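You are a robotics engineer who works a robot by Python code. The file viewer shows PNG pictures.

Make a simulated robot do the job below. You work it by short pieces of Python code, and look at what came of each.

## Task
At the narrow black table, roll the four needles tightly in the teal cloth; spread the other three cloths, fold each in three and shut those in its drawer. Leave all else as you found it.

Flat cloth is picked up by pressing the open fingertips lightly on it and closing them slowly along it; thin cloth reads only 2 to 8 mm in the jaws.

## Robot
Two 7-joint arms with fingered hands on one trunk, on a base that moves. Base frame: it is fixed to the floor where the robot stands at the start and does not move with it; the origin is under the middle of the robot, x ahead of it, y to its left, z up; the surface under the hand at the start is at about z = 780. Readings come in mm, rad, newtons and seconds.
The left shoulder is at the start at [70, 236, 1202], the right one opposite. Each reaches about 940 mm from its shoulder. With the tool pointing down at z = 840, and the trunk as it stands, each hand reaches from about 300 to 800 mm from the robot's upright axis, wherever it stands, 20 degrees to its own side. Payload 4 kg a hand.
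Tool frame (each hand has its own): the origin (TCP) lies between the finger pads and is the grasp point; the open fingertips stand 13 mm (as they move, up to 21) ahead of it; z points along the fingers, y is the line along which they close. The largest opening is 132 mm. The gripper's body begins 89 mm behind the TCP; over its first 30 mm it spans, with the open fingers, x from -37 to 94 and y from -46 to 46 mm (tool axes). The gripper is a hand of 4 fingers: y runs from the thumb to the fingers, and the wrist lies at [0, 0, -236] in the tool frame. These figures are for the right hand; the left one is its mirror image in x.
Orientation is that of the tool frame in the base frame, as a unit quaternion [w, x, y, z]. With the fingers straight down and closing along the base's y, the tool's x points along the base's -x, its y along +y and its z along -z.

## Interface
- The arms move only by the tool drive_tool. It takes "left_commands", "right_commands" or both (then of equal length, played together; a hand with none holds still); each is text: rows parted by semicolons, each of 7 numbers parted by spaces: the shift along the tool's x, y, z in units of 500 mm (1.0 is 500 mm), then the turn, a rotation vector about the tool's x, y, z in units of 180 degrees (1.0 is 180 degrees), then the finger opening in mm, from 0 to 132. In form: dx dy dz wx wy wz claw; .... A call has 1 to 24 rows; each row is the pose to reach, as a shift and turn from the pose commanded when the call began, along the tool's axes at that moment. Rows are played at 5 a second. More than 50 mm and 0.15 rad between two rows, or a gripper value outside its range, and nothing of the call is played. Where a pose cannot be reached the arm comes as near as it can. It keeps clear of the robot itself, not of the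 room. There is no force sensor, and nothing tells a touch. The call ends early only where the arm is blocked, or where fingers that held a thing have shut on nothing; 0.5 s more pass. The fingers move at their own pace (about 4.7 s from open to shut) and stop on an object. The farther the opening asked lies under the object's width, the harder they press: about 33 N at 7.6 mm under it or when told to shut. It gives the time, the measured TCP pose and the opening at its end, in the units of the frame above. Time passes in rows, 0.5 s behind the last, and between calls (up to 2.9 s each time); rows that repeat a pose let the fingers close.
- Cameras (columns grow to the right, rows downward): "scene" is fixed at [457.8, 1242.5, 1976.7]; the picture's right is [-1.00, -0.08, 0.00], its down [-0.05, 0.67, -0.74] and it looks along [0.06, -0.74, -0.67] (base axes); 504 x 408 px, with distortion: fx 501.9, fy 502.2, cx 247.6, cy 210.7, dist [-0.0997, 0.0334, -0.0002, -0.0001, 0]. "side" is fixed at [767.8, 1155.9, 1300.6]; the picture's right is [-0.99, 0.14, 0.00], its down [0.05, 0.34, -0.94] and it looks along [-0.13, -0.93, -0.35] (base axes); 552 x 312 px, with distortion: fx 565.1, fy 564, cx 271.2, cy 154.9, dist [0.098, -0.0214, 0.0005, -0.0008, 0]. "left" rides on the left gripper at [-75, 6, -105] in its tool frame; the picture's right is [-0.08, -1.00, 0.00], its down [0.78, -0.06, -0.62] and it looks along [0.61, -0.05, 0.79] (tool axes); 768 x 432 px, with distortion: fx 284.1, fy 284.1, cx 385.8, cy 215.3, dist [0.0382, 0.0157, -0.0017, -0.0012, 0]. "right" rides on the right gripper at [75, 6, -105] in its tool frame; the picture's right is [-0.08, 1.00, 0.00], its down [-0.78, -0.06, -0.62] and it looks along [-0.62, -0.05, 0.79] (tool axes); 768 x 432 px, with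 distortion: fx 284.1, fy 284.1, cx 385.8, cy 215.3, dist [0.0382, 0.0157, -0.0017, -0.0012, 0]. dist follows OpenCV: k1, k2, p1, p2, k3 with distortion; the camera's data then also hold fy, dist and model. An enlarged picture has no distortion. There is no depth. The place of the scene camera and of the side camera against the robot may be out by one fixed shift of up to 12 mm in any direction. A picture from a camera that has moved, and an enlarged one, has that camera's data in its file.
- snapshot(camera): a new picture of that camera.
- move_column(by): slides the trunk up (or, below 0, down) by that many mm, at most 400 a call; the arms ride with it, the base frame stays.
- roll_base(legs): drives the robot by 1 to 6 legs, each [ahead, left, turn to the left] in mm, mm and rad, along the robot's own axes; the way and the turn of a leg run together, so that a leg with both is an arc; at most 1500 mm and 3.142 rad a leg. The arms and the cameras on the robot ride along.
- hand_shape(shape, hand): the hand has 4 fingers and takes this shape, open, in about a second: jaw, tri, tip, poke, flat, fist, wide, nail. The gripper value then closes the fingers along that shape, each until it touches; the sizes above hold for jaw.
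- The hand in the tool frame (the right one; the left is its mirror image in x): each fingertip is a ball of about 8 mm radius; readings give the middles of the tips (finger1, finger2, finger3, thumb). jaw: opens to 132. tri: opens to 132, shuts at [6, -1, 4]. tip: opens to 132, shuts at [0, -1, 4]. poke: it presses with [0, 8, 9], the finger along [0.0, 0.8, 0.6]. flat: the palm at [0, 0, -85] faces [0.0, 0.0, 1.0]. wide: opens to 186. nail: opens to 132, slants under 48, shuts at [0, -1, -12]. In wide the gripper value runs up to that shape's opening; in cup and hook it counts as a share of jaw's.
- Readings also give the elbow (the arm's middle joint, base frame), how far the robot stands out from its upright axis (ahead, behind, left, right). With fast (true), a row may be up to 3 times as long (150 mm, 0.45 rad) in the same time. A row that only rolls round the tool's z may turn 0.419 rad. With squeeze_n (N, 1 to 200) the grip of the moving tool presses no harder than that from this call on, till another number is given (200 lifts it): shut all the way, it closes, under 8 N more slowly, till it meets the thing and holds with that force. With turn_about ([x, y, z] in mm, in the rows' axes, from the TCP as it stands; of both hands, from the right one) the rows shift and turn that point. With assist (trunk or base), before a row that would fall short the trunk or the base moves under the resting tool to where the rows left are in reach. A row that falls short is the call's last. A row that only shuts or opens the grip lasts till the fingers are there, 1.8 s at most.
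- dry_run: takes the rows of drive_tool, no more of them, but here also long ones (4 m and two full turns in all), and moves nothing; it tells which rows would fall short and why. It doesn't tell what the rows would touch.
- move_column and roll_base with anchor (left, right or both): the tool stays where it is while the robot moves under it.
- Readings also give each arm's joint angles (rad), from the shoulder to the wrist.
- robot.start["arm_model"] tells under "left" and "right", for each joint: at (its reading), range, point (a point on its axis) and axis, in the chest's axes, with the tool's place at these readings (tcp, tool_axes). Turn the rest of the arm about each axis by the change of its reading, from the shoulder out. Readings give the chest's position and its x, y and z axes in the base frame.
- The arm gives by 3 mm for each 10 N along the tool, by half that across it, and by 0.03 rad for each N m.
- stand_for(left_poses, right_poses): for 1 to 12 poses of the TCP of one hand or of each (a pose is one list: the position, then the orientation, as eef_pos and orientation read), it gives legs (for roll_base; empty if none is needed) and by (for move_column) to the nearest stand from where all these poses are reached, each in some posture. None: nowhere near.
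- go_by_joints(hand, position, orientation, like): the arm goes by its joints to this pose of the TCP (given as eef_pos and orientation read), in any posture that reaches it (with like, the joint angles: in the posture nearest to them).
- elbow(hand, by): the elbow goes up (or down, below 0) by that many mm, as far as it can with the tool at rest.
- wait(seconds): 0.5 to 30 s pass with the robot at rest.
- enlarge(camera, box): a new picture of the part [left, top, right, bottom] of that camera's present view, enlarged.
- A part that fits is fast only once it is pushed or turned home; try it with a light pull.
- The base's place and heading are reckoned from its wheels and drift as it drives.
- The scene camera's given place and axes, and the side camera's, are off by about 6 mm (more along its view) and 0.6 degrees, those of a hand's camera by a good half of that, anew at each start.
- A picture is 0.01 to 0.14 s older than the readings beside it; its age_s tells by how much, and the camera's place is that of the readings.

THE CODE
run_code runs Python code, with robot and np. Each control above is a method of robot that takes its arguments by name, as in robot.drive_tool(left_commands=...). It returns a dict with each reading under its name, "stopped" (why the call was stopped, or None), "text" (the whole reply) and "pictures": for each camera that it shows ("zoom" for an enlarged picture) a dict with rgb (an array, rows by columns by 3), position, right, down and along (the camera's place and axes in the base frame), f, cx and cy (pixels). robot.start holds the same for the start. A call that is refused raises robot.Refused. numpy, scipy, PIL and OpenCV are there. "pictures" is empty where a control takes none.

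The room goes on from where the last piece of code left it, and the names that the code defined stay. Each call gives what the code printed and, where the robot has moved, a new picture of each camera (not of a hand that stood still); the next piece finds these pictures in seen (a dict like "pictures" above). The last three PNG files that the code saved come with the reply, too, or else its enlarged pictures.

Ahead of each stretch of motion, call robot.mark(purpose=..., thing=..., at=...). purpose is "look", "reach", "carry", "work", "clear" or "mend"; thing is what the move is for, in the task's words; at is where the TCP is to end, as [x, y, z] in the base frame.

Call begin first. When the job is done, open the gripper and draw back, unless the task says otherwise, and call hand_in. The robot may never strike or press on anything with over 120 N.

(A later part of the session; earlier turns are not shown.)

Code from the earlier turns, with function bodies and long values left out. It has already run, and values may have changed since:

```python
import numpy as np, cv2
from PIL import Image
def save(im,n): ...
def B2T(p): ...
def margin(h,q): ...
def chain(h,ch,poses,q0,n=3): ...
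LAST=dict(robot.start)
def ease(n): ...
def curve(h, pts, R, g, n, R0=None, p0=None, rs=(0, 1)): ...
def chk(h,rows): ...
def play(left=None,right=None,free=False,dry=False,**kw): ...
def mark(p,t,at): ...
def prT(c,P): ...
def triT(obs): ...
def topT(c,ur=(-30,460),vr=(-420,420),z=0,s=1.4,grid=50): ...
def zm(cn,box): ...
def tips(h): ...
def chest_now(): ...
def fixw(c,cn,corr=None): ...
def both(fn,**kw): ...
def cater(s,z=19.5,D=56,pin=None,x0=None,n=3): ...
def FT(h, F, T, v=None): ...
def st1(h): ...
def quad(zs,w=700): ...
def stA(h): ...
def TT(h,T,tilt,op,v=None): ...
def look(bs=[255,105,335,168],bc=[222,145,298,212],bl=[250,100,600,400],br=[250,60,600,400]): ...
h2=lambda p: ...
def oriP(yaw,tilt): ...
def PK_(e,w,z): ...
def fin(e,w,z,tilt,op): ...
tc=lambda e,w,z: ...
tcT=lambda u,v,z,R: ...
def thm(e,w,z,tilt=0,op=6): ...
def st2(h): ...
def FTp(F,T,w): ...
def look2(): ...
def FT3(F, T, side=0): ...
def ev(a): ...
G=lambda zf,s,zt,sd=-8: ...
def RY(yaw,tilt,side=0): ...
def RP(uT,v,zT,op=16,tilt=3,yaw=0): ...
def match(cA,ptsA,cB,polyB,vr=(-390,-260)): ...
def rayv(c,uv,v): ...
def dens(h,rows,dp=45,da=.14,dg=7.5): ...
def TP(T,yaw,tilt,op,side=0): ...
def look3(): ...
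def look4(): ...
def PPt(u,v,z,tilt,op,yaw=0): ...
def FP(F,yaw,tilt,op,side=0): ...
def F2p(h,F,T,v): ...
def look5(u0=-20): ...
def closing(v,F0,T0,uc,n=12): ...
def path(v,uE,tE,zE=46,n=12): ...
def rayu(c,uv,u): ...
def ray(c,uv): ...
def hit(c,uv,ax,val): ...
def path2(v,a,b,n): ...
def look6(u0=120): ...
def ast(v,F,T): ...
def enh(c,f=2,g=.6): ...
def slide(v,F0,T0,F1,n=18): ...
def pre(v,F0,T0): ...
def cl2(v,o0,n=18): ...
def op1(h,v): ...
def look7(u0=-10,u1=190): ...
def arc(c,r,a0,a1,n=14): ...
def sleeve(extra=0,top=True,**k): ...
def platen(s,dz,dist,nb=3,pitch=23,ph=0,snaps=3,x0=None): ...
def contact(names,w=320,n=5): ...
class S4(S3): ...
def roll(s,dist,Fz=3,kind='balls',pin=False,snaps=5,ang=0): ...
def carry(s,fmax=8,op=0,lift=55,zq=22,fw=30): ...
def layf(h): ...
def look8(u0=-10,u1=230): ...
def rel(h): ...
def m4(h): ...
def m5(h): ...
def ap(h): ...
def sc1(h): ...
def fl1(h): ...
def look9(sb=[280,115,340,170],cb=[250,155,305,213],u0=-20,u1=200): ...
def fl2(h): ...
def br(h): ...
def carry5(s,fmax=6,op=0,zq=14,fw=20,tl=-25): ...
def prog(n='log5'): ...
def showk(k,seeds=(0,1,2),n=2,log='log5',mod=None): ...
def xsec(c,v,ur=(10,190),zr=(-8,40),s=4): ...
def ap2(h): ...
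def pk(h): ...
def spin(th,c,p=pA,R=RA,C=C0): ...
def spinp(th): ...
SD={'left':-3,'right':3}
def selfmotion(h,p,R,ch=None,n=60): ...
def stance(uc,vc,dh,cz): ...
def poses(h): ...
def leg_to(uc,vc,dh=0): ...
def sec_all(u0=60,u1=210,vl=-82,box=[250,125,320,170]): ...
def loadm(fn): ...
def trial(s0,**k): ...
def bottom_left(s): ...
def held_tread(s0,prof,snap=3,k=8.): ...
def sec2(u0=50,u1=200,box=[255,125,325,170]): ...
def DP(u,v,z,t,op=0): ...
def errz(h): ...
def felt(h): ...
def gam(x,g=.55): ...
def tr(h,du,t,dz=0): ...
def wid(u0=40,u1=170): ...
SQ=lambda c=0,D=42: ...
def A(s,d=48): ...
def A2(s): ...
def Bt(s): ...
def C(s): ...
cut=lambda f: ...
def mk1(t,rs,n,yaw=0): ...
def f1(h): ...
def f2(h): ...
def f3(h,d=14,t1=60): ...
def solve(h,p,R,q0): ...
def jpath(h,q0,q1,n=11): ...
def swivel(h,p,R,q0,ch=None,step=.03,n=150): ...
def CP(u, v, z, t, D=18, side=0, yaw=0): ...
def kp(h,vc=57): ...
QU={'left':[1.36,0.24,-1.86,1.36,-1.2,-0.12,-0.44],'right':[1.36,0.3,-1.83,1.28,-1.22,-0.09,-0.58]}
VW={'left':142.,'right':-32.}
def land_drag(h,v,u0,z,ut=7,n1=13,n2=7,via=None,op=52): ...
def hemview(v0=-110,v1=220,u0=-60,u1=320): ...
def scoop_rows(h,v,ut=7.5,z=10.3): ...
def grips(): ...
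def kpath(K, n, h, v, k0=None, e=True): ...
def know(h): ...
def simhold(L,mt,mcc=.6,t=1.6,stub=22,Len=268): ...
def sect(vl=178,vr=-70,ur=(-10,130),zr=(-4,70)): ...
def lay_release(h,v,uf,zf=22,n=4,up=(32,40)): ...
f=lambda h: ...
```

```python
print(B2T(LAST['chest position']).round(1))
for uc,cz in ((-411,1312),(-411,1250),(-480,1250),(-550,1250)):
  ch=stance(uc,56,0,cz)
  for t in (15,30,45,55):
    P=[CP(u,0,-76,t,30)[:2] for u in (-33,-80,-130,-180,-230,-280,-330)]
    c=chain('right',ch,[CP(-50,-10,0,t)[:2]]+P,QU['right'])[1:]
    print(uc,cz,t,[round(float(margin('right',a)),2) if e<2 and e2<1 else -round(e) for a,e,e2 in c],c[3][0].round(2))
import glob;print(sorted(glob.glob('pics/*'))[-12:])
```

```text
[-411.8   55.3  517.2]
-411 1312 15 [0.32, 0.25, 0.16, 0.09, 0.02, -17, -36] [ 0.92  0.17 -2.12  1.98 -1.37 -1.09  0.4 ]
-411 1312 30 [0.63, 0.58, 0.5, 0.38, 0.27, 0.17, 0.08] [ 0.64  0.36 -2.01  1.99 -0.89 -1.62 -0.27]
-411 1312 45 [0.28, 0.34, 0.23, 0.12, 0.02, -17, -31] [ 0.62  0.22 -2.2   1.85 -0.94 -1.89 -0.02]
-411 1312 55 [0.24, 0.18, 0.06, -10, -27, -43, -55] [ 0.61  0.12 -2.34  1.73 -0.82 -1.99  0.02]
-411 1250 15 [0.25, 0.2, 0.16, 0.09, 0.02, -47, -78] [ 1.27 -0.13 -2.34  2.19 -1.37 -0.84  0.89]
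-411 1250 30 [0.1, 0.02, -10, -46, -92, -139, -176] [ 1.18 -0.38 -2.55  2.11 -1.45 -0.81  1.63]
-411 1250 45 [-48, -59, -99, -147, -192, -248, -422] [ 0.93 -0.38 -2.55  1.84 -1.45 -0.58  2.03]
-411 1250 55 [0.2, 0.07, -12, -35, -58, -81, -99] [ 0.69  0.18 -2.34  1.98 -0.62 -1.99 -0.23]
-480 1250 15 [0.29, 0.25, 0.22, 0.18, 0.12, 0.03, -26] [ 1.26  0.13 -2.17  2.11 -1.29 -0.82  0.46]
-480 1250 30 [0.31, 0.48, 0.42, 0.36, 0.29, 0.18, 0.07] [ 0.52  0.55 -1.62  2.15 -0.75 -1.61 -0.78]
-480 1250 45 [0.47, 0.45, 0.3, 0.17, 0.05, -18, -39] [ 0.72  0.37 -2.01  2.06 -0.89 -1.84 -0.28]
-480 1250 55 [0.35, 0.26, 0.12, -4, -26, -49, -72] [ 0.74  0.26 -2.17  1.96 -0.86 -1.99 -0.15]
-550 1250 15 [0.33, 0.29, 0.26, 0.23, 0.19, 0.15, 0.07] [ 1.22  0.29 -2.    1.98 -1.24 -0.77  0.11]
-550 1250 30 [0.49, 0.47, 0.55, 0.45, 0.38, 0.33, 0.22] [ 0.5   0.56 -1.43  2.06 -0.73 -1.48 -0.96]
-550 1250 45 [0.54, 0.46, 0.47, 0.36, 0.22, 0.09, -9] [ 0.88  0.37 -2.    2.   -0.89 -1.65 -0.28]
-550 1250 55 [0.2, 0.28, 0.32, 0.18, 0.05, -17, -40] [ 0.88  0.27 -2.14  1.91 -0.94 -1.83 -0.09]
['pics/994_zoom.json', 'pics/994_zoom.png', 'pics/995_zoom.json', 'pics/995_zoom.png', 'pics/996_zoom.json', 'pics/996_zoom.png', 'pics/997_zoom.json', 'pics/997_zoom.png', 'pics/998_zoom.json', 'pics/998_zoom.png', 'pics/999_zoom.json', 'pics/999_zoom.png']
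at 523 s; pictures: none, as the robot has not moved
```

```python
import json
fl=sorted(glob.glob('pics/*_right.json')+glob.glob('pics/*_left.json'),key=lambda s:int(s.split('/')[1].split('_')[0]))
for x in fl[-40:]:
    j=json.load(open(x));print(x,B2T(j['position']).round(),end=' | ')
print(j.keys())
```

```text
pics/1131_left.json [  9. -78. 176.] | pics/1137_right.json [  39. -379.  123.] | pics/1137_left.json [ 38. -63. 121.] | pics/1144_right.json [  79. -380.  123.] | pics/1144_left.json [ 76. -63. 122.] | pics/1153_right.json [  80. -379.  124.] | pics/1153_left.json [ 76. -63. 122.] | pics/1155_right.json [  80. -379.  124.] | pics/1155_left.json [ 76. -63. 122.] | pics/1157_right.json [ -34. -421.  182.] | pics/1157_left.json [  78. -141.  122.] | pics/1163_right.json [ -35. -419.  182.] | pics/1164_right.json [ -35. -419.  182.] | pics/1164_left.json [ 25. -36. 194.] | pics/1167_left.json [ 90. 215. 194.] | pics/1168_right.json [  32. -168.  182.] | pics/1169_right.json [  32. -168.  182.] | pics/1169_left.json [ 90. 215. 194.] | pics/1171_right.json [  32. -168.  182.] | pics/1171_left.json [ 90. 215. 194.] | pics/1175_right.json [ -72. -109.   88.] | pics/1175_left.json [-77. 222.  86.] | pics/1179_right.json [ -40. -110.  107.] | pics/1179_left.json [-44. 222. 106.] | pics/1183_right.json [  97. -112.  154.] | pics/1183_left.json [ 94. 222. 154.] | pics/1192_right.json [  77. -112.  152.] | pics/1192_left.json [ 73. 222. 152.] | pics/1198_right.json [  76. -112.  143.] | pics/1198_left.json [ 71. 223. 143.] | pics/1204_right.json [ 107. -112.  170.] | pics/1204_left.json [103. 222. 169.] | pics/1210_right.json [ -72. -111.   89.] | pics/1210_left.json [-77. 221.  88.] | pics/1218_right.json [ -39. -111.  108.] | pics/1218_left.json [-43. 222. 106.] | pics/1224_right.json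 [  75. -112.  141.] | pics/1224_left.json [ 71. 222. 139.] | pics/1230_right.json [ 103. -113.  177.] | pics/1230_left.json [ 99. 223. 176.] | dict_keys(['position', 'right', 'down', 'along', 'f', 'cx', 'cy', 'fy', 'dist', 'model', 'age_s'])
at 523 s; pictures: none, as the robot has not moved
```

```python
def loadpic(x,cn):
    j=json.load(open(x));j['rgb']=np.array(Image.open(x[:-5]+'.png').convert('RGB'));return fixw(j,cn)
def front(c,u=0,vr=(-330,330),zr=(-200,20),s=2,g=.45):
    V,Zz=np.meshgrid(np.arange(vr[1],vr[0],-1/s),np.arange(zr[1],zr[0],-1/s))
    q=prT(c,np.c_[np.full(V.size,u),V.ravel(),Zz.ravel()]).reshape(*V.shape,2).astype(np.float32)
    im=cv2.remap(np.ascontiguousarray(c['rgb']),q[...,0],q[...,1],cv2.INTER_CUBIC);im=(255*(im/255.)**g).astype(np.uint8).copy()
    for v in range(int(np.ceil(vr[0]/50)*50),vr[1],50): x=int((vr[1]-v)*s);cv2.line(im,(x,0),(x,8),(255,255,0),1);cv2.putText(im,str(v),(x-10,20),0,.4,(255,255,0),1)
    for z in range(int(np.ceil(zr[0]/20)*20),zr[1],20): y=int((zr[1]-z)*s);cv2.line(im,(0,y),(10,y),(255,255,0),1);cv2.putText(im,str(z),(12,y+4),0,.4,(255,255,0),1)
    return im
a=loadpic('pics/1175_right.json','right');b=loadpic('pics/1175_left.json','left')
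save(np.vstack([front(a),front(b)]),'a.png')
save(np.hstack([enh(a,2,.4)[:, 500:1200],enh(b,2,.4)[:,400:1100]]),'b.png')
```

```text
at 523 s; pictures: a.png, b.png
```

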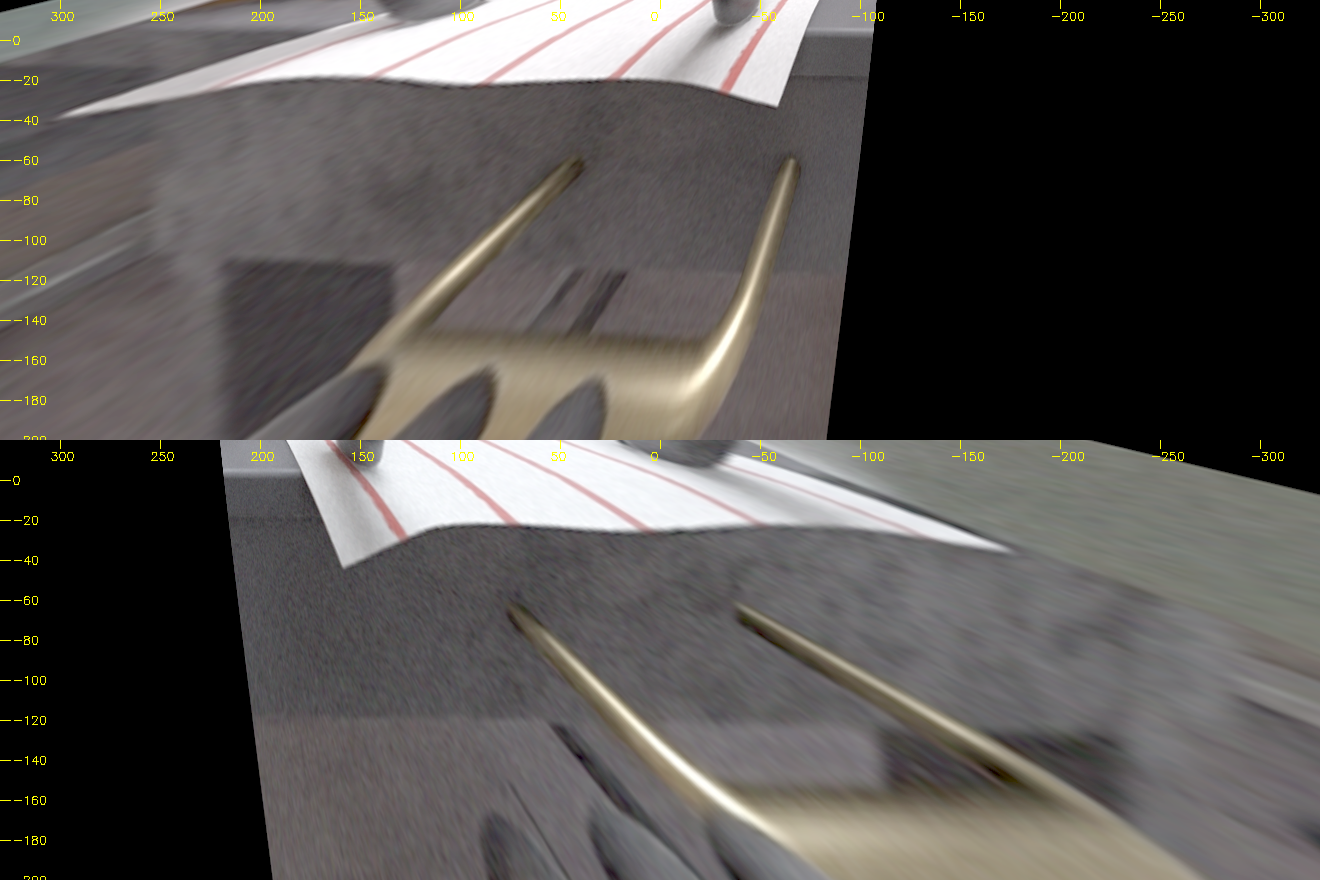

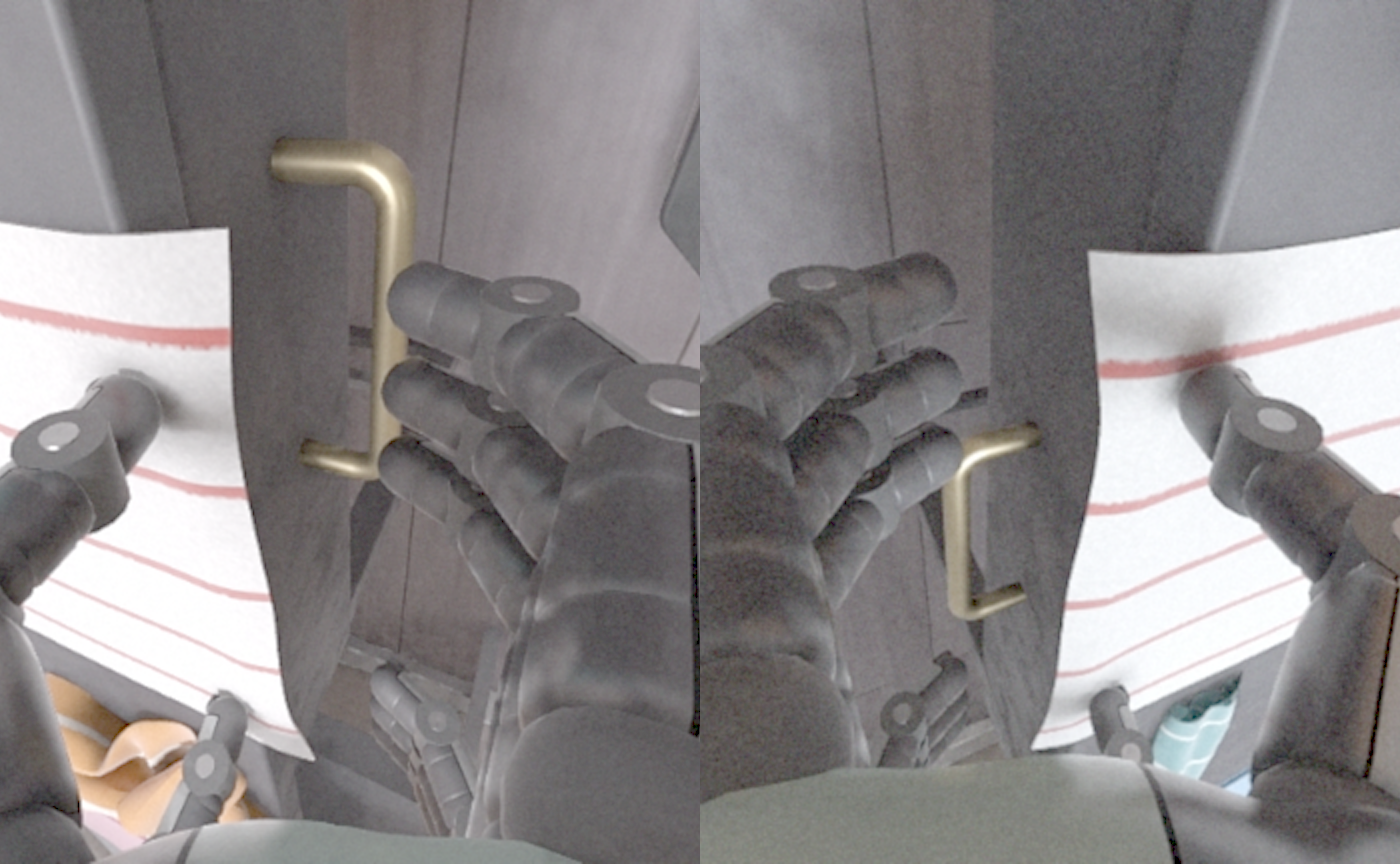

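```python
print(triT([(a,(387.5,80)),(b,(361,297))]),triT([(a,(401.5,226)),(b,(367.5,216.5))]))
# bar corners (middle of the bends)
print(triT([(a,((500+384)/2,172/2)),(b,((964-300)/2,606/2))]),triT([(a,((500+378)/2,464/2)),(b,((964-300)/2,458/2))]))
im=np.hstack([enh(a,2,.4)[:, 500:1200],enh(b,2,.4)[:,400:1100]]).copy()
for U,Z_,col in ((-31,-77,(255,0,0)),):
  for c,off in((a,-500),(b,300)):
    for v in np.arange(-40,41,10):
        q=prT(c,[U,v,Z_])[0]*2+.5;cv2.circle(im,(int(q[0]+off),int(q[1])),2,col,-1)
save(im,'b.png')
save(np.vstack([front(a,8,(-420,420),s=1.6),front(b,8,(-420,420),s=1.6)]),'a.png')
```

```text
(array([  6.1, -61.2, -75.6]), [0.9, 0.9]) (array([  6.9,  59.9, -77.9]), [0.9, 0.9])
(array([-26.5, -57.9, -79.2]), [1.3, 1.3]) (array([-26.3,  56.1, -77.8]), [0.0, 0.0])
at 523 s; pictures: b.png, a.png
```

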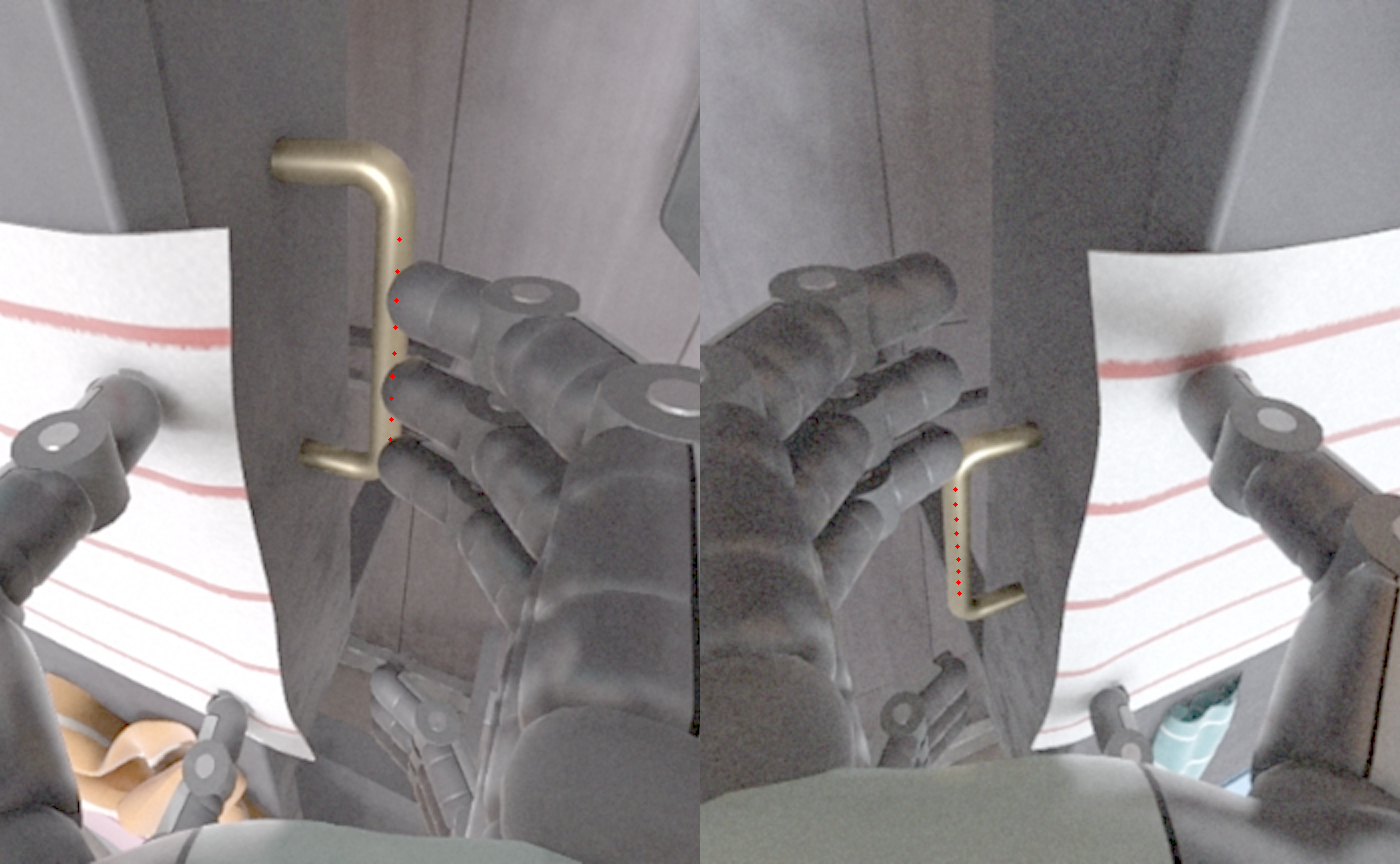

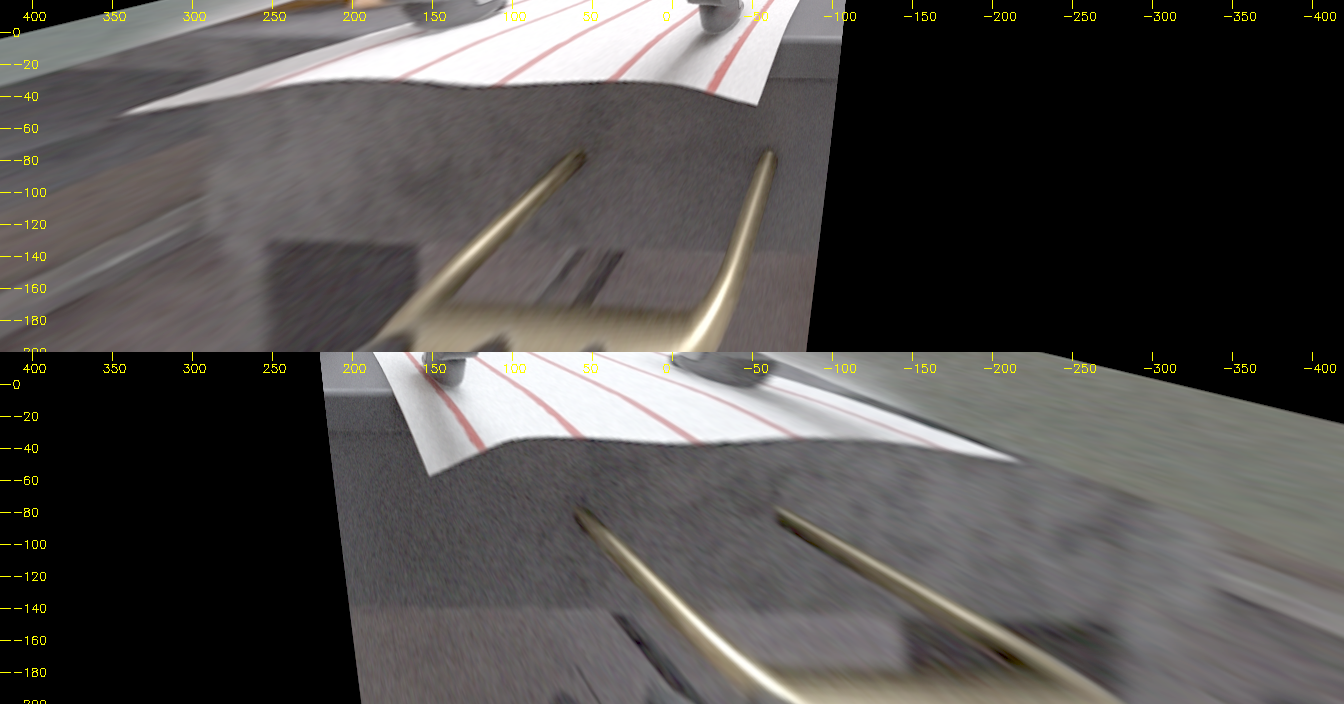

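```python
TH=38
def HP(ub,D,back=0,t=TH,v=0,zb=-77):
    a=np.radians(t);d=8-back
    return CP(ub+d*np.sin(a)-1,v,zb-d*np.cos(a),t,D)
pg,Rg,_=HP(-30,39);pb=HP(-30,39,50)[0]
rr=curve('right',[[20,-20,72],[-50,-3,18],pb],Rg,21,15,rs=(0,.85))
print(pg,pb);play(right=rr,dry=True)
```

```text
[-29.633   0.    -80.374] [-60.416   0.    -40.973]
{'right': array([21.312,  0.058])} 15
every row is in reach
right fingertips at the last pose, as now bent (base frame): [[362.0, -35.0, 734.0], [363.0, -12.0, 734.0], [367.0, 11.0, 733.0], [415.0, -16.0, 775.0]]
at 523 s; pictures: scene, side
```

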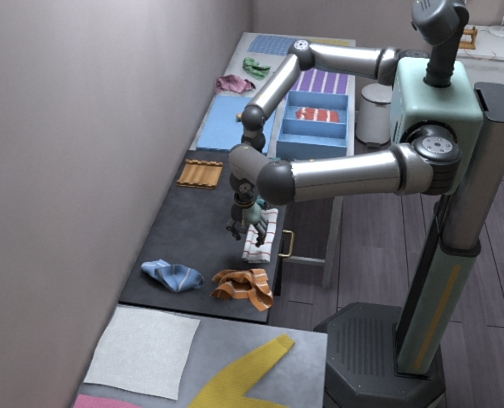

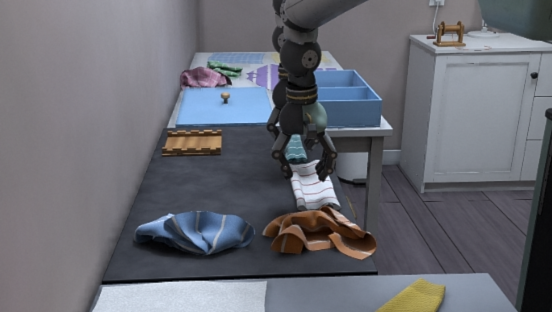

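```python
mark('reach','drawer handle',pg)
r=play(right=rr)
cr=zm('right',[260,60,560,330]);im=enh(cr,1,.5).copy()
for v in np.arange(-40,41,10):
    q=prT(cr,[-30,v,-77])[0];cv2.circle(im,(int(q[0]),int(q[1])),2,(255,0,0),-1)
sz=zm('side',[320,150,440,270])
save(np.hstack([cv2.resize(im,(800,720)),cv2.resize(enh(sz,1,.6),(720,720))]),'z.png');print(tips('right').round(1))
```

```text
right t=526.9 [-59.5  -1.2 -40.9] {'tilt': 38.1, 'side': 0.2, 'yaw': 179.8} open 21.6 err [ 0.9 -1.2  0.1] q [ 1.25 -0.21 -2.52  1.9  -1.43 -1.09  0.96]
[[-70.3 -24.4 -57.1]
 [-71.5  -1.2 -56.6]
 [-71.   21.5 -55.8]
 [-41.8  -1.4 -31.8]]
at 527 s; pictures: scene, right, side, z.png
```

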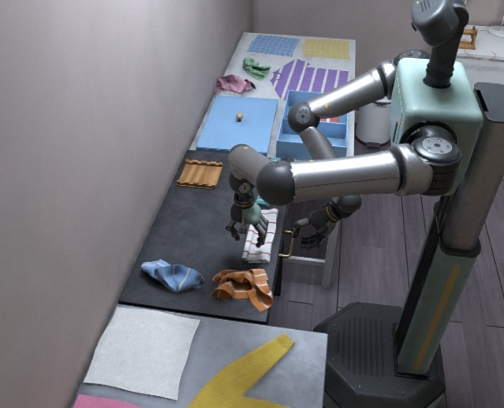

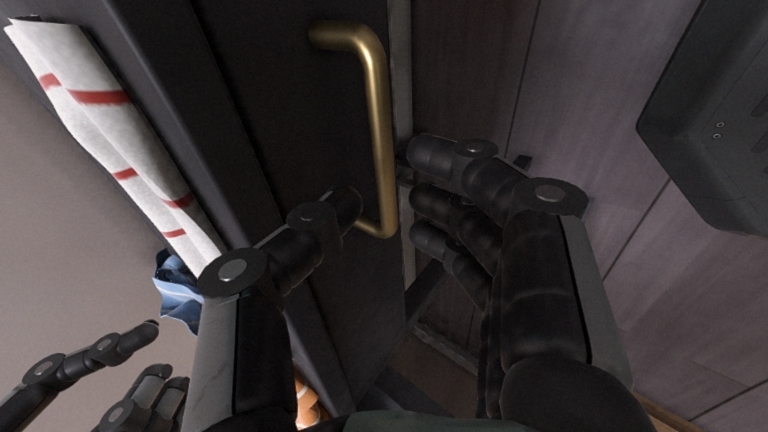

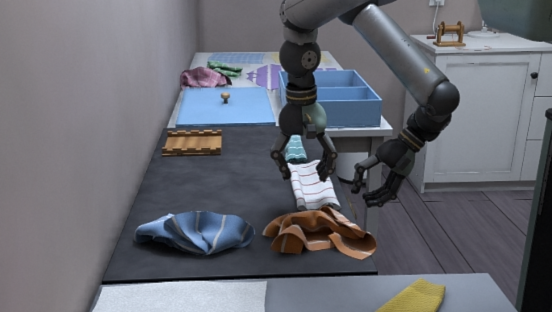

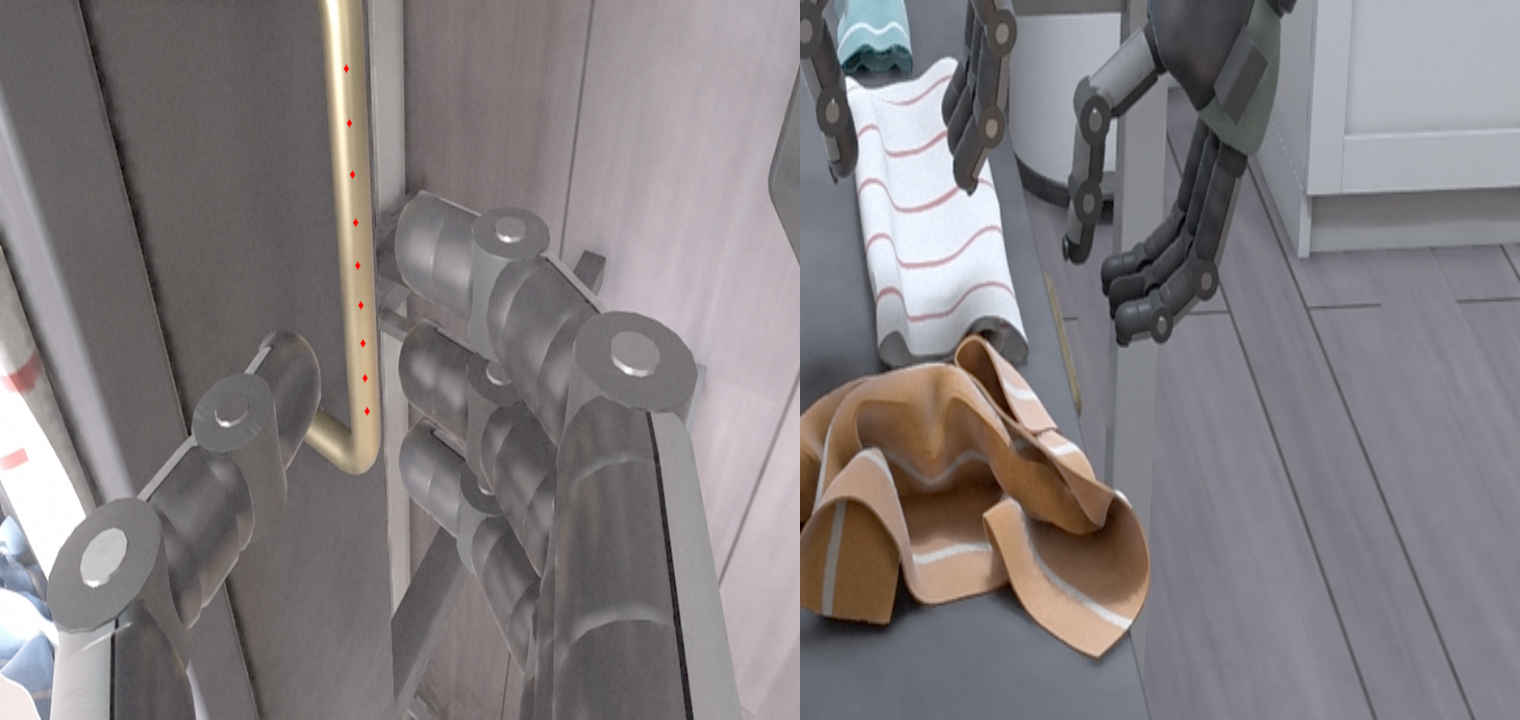

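```python
rr=curve('right',[pg],Rg,21,6)+[HP(-30,D) for D in (33,27,22,18,18)]
pull=[HP(-30-175*e,18) for e in ease(13)]
play(right=rr+pull,dry=True)
```

```text
{'right': array([16.807,  0.   ])} 24
every row is in reach
right fingertips at the last pose, as now bent (base frame): [[229.0, -24.0, 702.0], [231.0, -1.0, 702.0], [234.0, 22.0, 703.0], [261.0, -3.0, 727.0]]
at 527 s; pictures: scene, side
```

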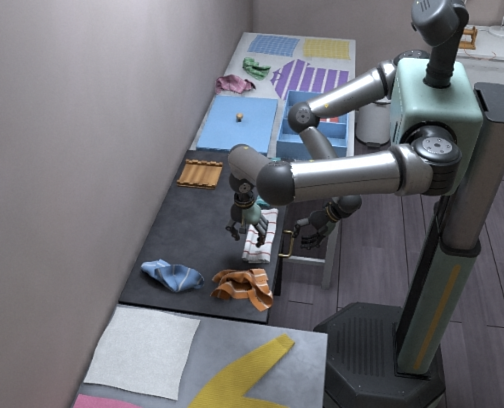

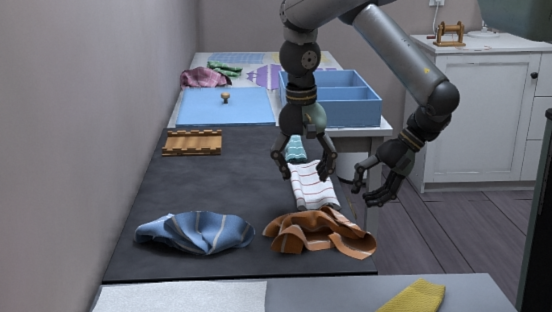

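```python
mark('reach','drawer handle',pg)
r=play(right=rr,squeeze_n=30);print(tips('right').round(1))
cr=zm('right',[260,60,560,330]);sz=zm('side',[320,150,440,270])
save(np.hstack([cv2.resize(enh(cr,1,.5),(800,720)),cv2.resize(enh(sz,1,.6),(720,720))]),'z.png')
```

```text
right t=531.0 [-22.8  -1.5 -82.6] {'tilt': 38.1, 'side': -0.1, 'yaw': 179.7} open 2.7 err [ 6.9 -1.5 -2.2] q [ 1.23 -0.08 -2.51  1.76 -1.02 -1.13  0.46]
[[-25.2 -24.3 -87.9]
 [-25.1  -1.2 -88.7]
 [-24.4  21.4 -88.9]
 [-18.8  -1.4 -79.7]]
at 531 s; pictures: scene, right, side, z.png
```

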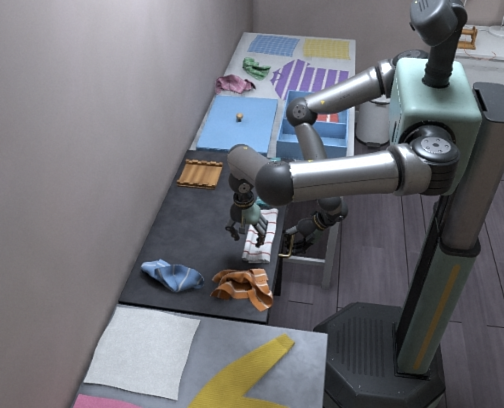

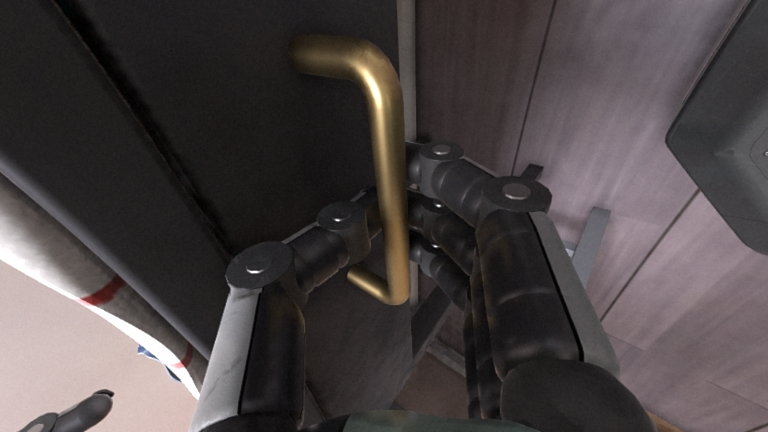

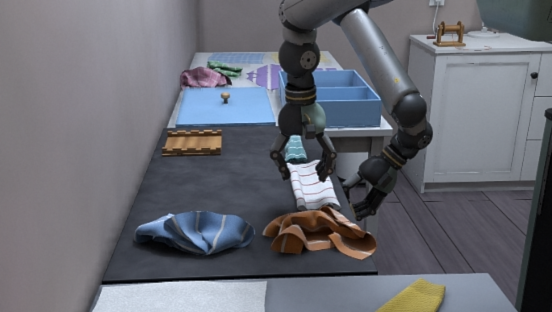

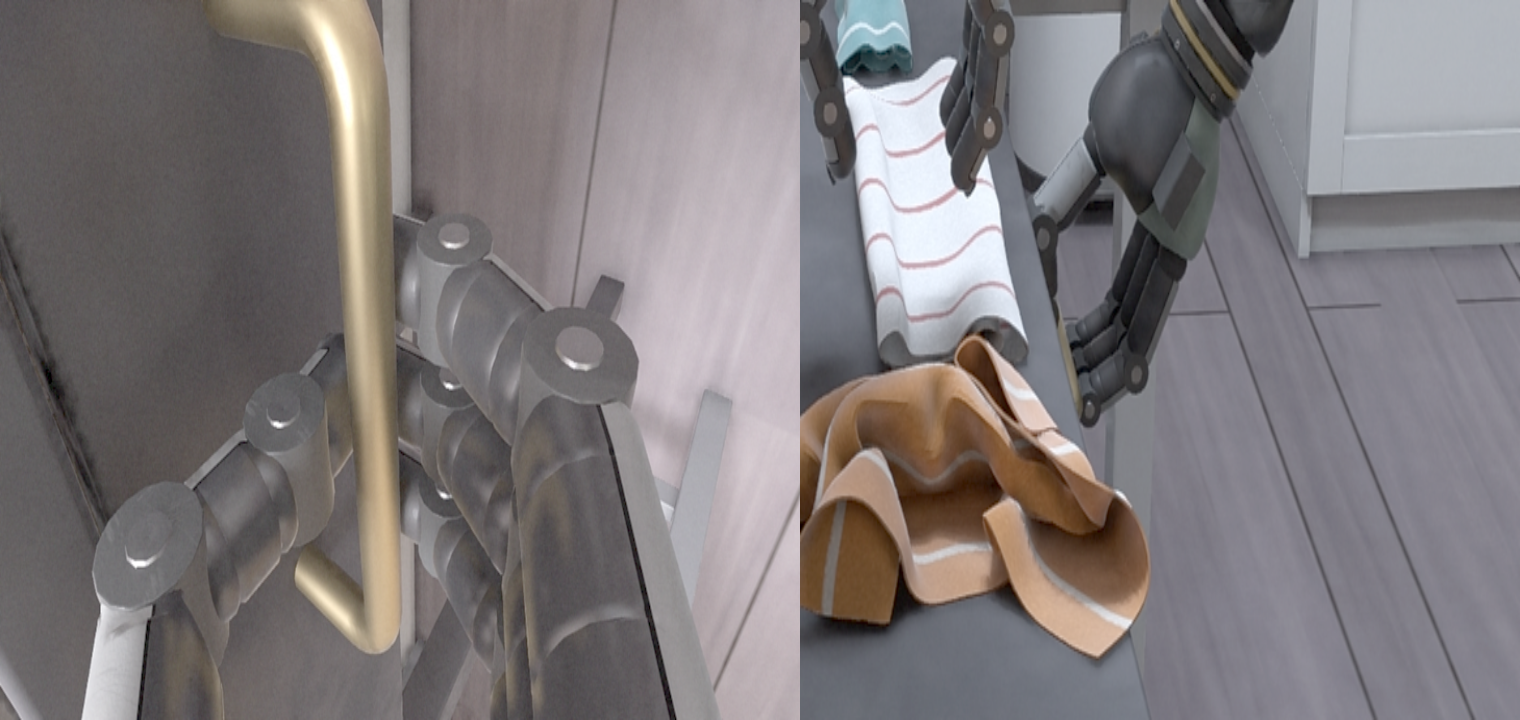

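```python
mark('work','drawer',HP(-42,18)[0])
r=play(right=[HP(-30-12*e,18) for e in ease(4)]);print(tips('right').round(1))
```

```text
right t=532.1 [-35.1  -1.5 -82.9] {'tilt': 38.1, 'side': -0.1, 'yaw': 179.7} open 0.8 err [ 6.5 -1.5 -2.5] q [ 1.15  0.02 -2.41  1.77 -1.05 -1.22  0.35]
[[-36.  -24.6 -88.8]
 [-37.4  -1.6 -88.5]
 [-35.5  22.  -88.6]
 [-31.1  -1.4 -81.3]]
at 532 s; pictures: scene, right, side
```

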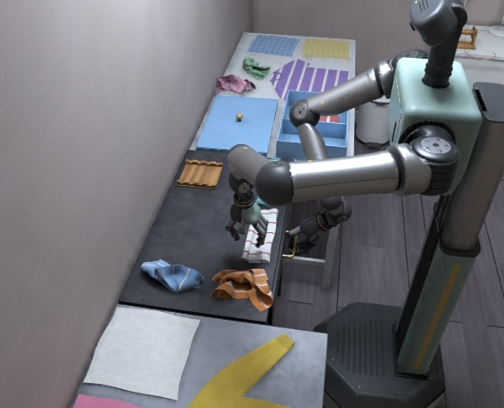

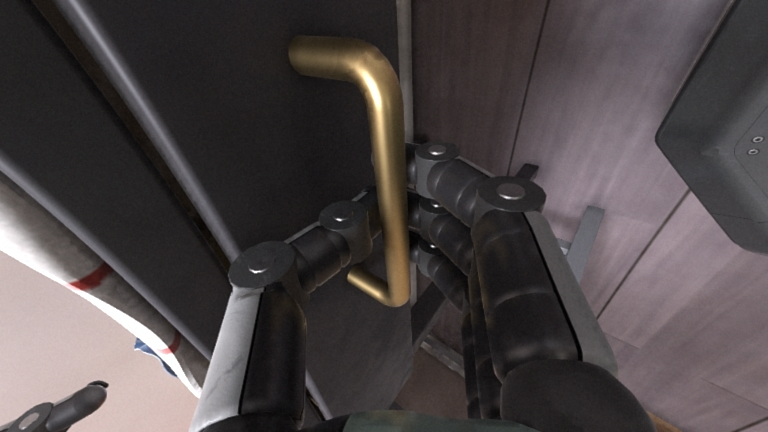

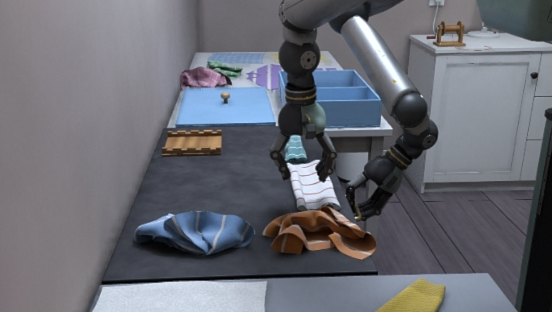

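```python
mark('work','drawer',HP(-215,18)[0])
r=play(right=[HP(-42-173*e,18) for e in ease(15)]);print(tips('right').round(1))
sc=zm('scene',[230,140,400,310]);save(np.hstack([topT(sc,(-260,140),(-340,340),-30,1.6,50)]),'a.png');save(enh(sc,1,.7),'b.png')
```

```text
right t=535.6 [-207.8    0.6  -83.1] {'tilt': 38.4, 'side': -0.1, 'yaw': 179.4} open 0.0 err [ 6.8  0.6 -2.7] q [ 0.55  0.28 -2.06  1.87 -1.13 -1.83  0.04]
[[-209.   -23.   -88.1]
 [-210.    -0.2  -91.6]
 [-208.1   24.2  -88.7]
 [-205.2    0.8  -81.2]]
at 536 s; pictures: scene, right, side, a.png, b.png
```

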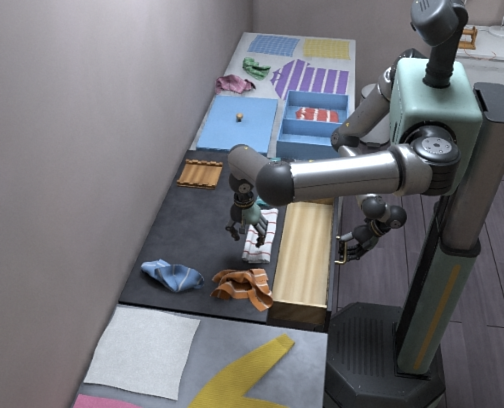

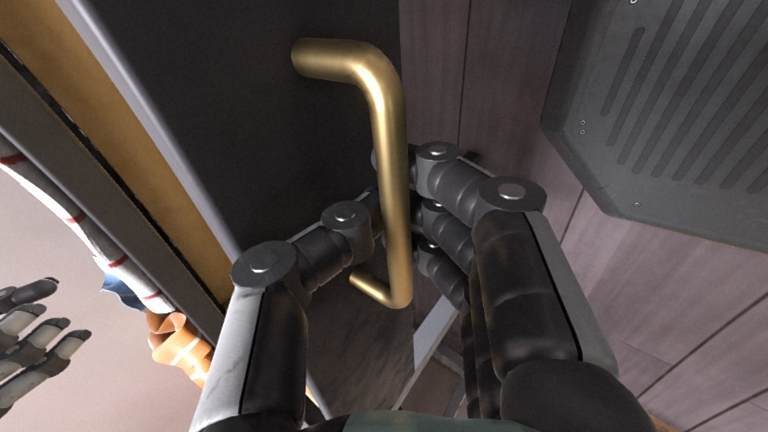

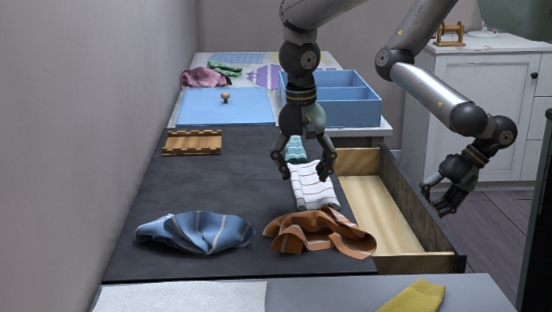

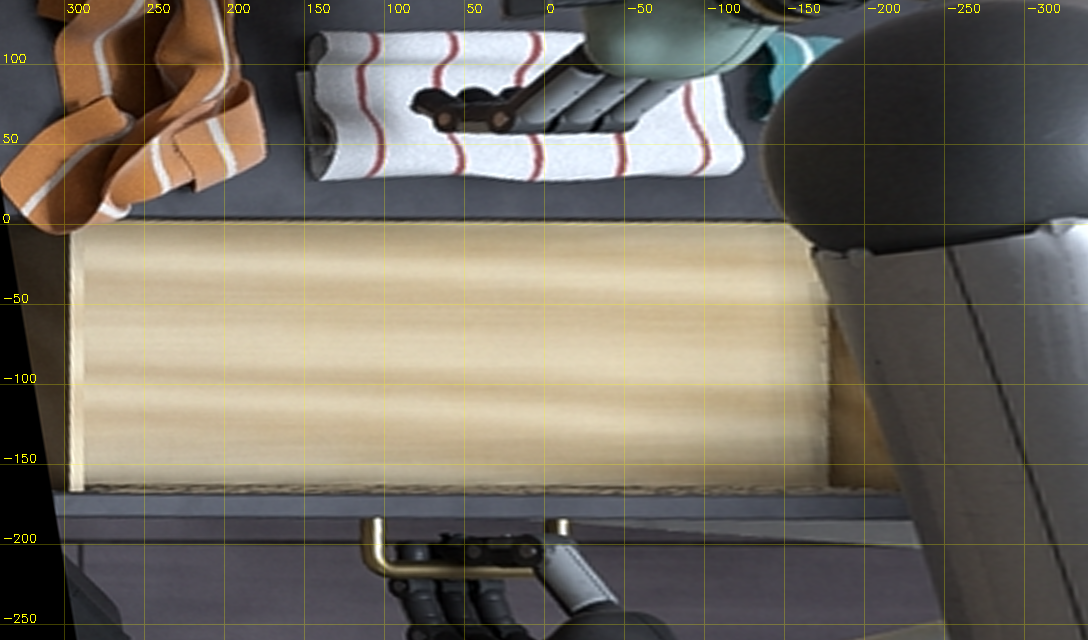

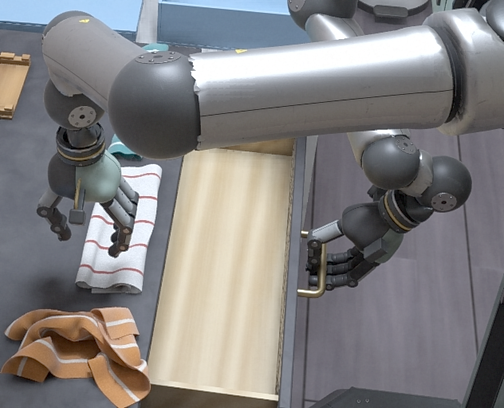

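```python
ch=chest_now()
def lay1(h,vc=55,wall=-208):
    v=vc+(87 if h=='left' else -87);s=SD[h]
    return [CP(u,v,z,t,18,s)[:2] for u,z,t in((-20,60,15),(-100,75,10),(wall+25,50,5),(wall+22,-20,3),(wall+30,-62,-3),(wall+50,-88,-12),(wall+62,-95,-18),(wall+95,-85,-12),(wall+100,-20,0))]
def lay2(h,vc):
    v=vc+(87 if h=='left' else -87);s=SD[h]
    return [CP(u,v,z,t,18,s)[:2] for u,z,t in((-20,60,15),(-60,70,15),(-45,-20,20),(-52,-62,20),(-70,-90,20),(-78,-95,20),(-105,-85,15),(-105,-10,10))]
def show(ch,fn):
    for h in('left','right'):
        c=chain(h,ch,fn(h),QU[h]);print('  ',h,[round(float(margin(h,a)),2) if e<2 and e2<1 else -round(e) for a,e,e2 in c])
for uc,cz in((-411,1312),(-411,1270),(-500,1312),(-500,1270)):
    ch_=stance(uc,56,0,cz);print(uc,cz,'row1');show(ch_,lay1);print(' row2 R');show(ch_,lambda h:lay2(h,-130));print(' row2 L');show(ch_,lambda h:lay2(h,130))
play(right=[HP(-215-45*e,18,t=38-9*e) for e in ease(6)],dry=True)
```

```text
-411 1312 row1
   left [0.26, 0.14, 0.07, 0.24, 0.29, 0.33, 0.31, 0.32, 0.28]
   right [0.26, 0.14, 0.08, 0.24, 0.3, 0.33, 0.31, 0.32, 0.28]
 row2 R
   left [0.23, 0.19, 0.16, 0.2, 0.5, 0.53, 0.53, 0.3]
   right [0.23, 0.11, 0.33, 0.44, 0.49, 0.49, 0.43, 0.25]
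 row2 L
   left [0.25, 0.12, 0.36, 0.45, 0.49, 0.5, 0.45, 0.27]
   right [0.26, 0.25, 0.22, 0.31, 0.63, 0.69, 0.64, 0.33]
-411 1270 row1
   left [0.24, 0.05, -22, 0.16, 0.28, 0.31, 0.3, 0.31, 0.27]
   right [0.24, 0.05, -22, 0.16, 0.28, 0.31, 0.3, 0.31, 0.27]
 row2 R
   left [0.24, 0.17, 0.17, 0.16, 0.14, 0.13, 0.14, 0.2]
   right [0.15, 0.02, 0.22, 0.32, 0.36, 0.36, 0.31, 0.14]
 row2 L
   left [0.16, 0.03, 0.25, 0.34, 0.38, 0.37, 0.34, 0.15]
   right [0.28, 0.26, 0.22, 0.21, 0.2, 0.19, 0.19, 0.25]
-500 1312 row1
   left [0.3, 0.28, 0.25, 0.29, 0.33, 0.32, 0.3, 0.33, 0.31]
   right [0.3, 0.28, 0.25, 0.29, 0.33, 0.32, 0.3, 0.33, 0.31]
 row2 R
   left [0.25, 0.25, 0.26, 0.39, 0.48, 0.49, 0.47, 0.31]
   right [0.39, 0.35, 0.54, 0.63, 0.67, 0.67, 0.61, 0.4]
 row2 L
   left [0.32, 0.28, 0.51, 0.65, 0.68, 0.68, 0.6, 0.31]
   right [0.29, 0.28, 0.32, 0.44, 0.62, 0.69, 0.47, 0.33]
-500 1270 row1
   left [0.29, 0.28, 0.16, 0.28, 0.31, 0.32, 0.3, 0.32, 0.3]
   right [0.29, 0.28, 0.16, 0.29, 0.31, 0.32, 0.3, 0.32, 0.3]
 row2 R
   left [0.27, 0.27, 0.23, 0.24, 0.28, 0.33, 0.29, 0.23]
   right [0.32, 0.28, 0.45, 0.53, 0.55, 0.55, 0.5, 0.32]
 row2 L
   left [0.28, 0.26, 0.39, 0.49, 0.57, 0.57, 0.42, 0.28]
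   right [0.29, 0.29, 0.29, 0.31, 0.35, 0.35, 0.26, 0.28]
{'right': array([9.278, 0.032])} 6
every row is in reach
right fingertips at the last pose, as now bent (base frame): [[183.0, -20.0, 713.0], [184.0, 3.0, 710.0], [188.0, 26.0, 712.0], [190.0, 3.0, 719.0]]
at 536 s; pictures: scene, side
```

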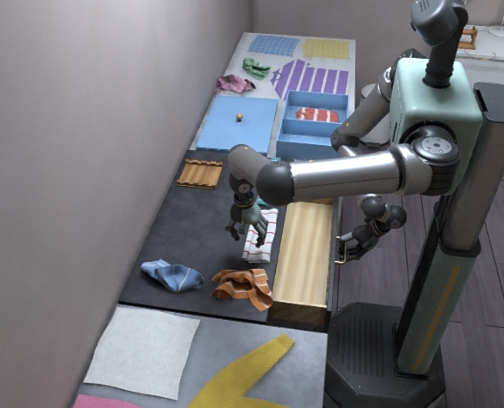

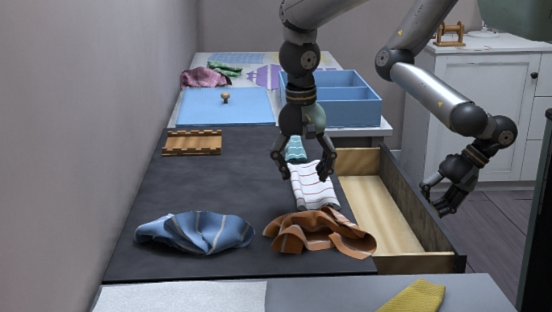

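```python
mark('work','drawer',HP(-260,18,t=30)[0])
r=play(right=[HP(-215-45*e,18,t=38-8*e) for e in ease(6)]);print(tips('right').round(1))
sc=zm('scene',[230,140,400,310]);save(np.hstack([topT(sc,(-300,60),(-340,340),-30,2,20)]),'a.png')
```

```text
right t=537.2 [-253.     0.4  -84.1] {'tilt': 30.5, 'side': -0.2, 'yaw': 179.5} open 0.0 err [ 7.2  0.4 -3.6] q [ 0.47  0.32 -1.99  1.93 -1.11 -1.78 -0.05]
[[-254.4  -22.9  -89.7]
 [-257.6    0.4  -92.3]
 [-254.    23.9  -89.7]
 [-250.1    0.6  -82.6]]
at 537 s; pictures: scene, right, side, a.png
```

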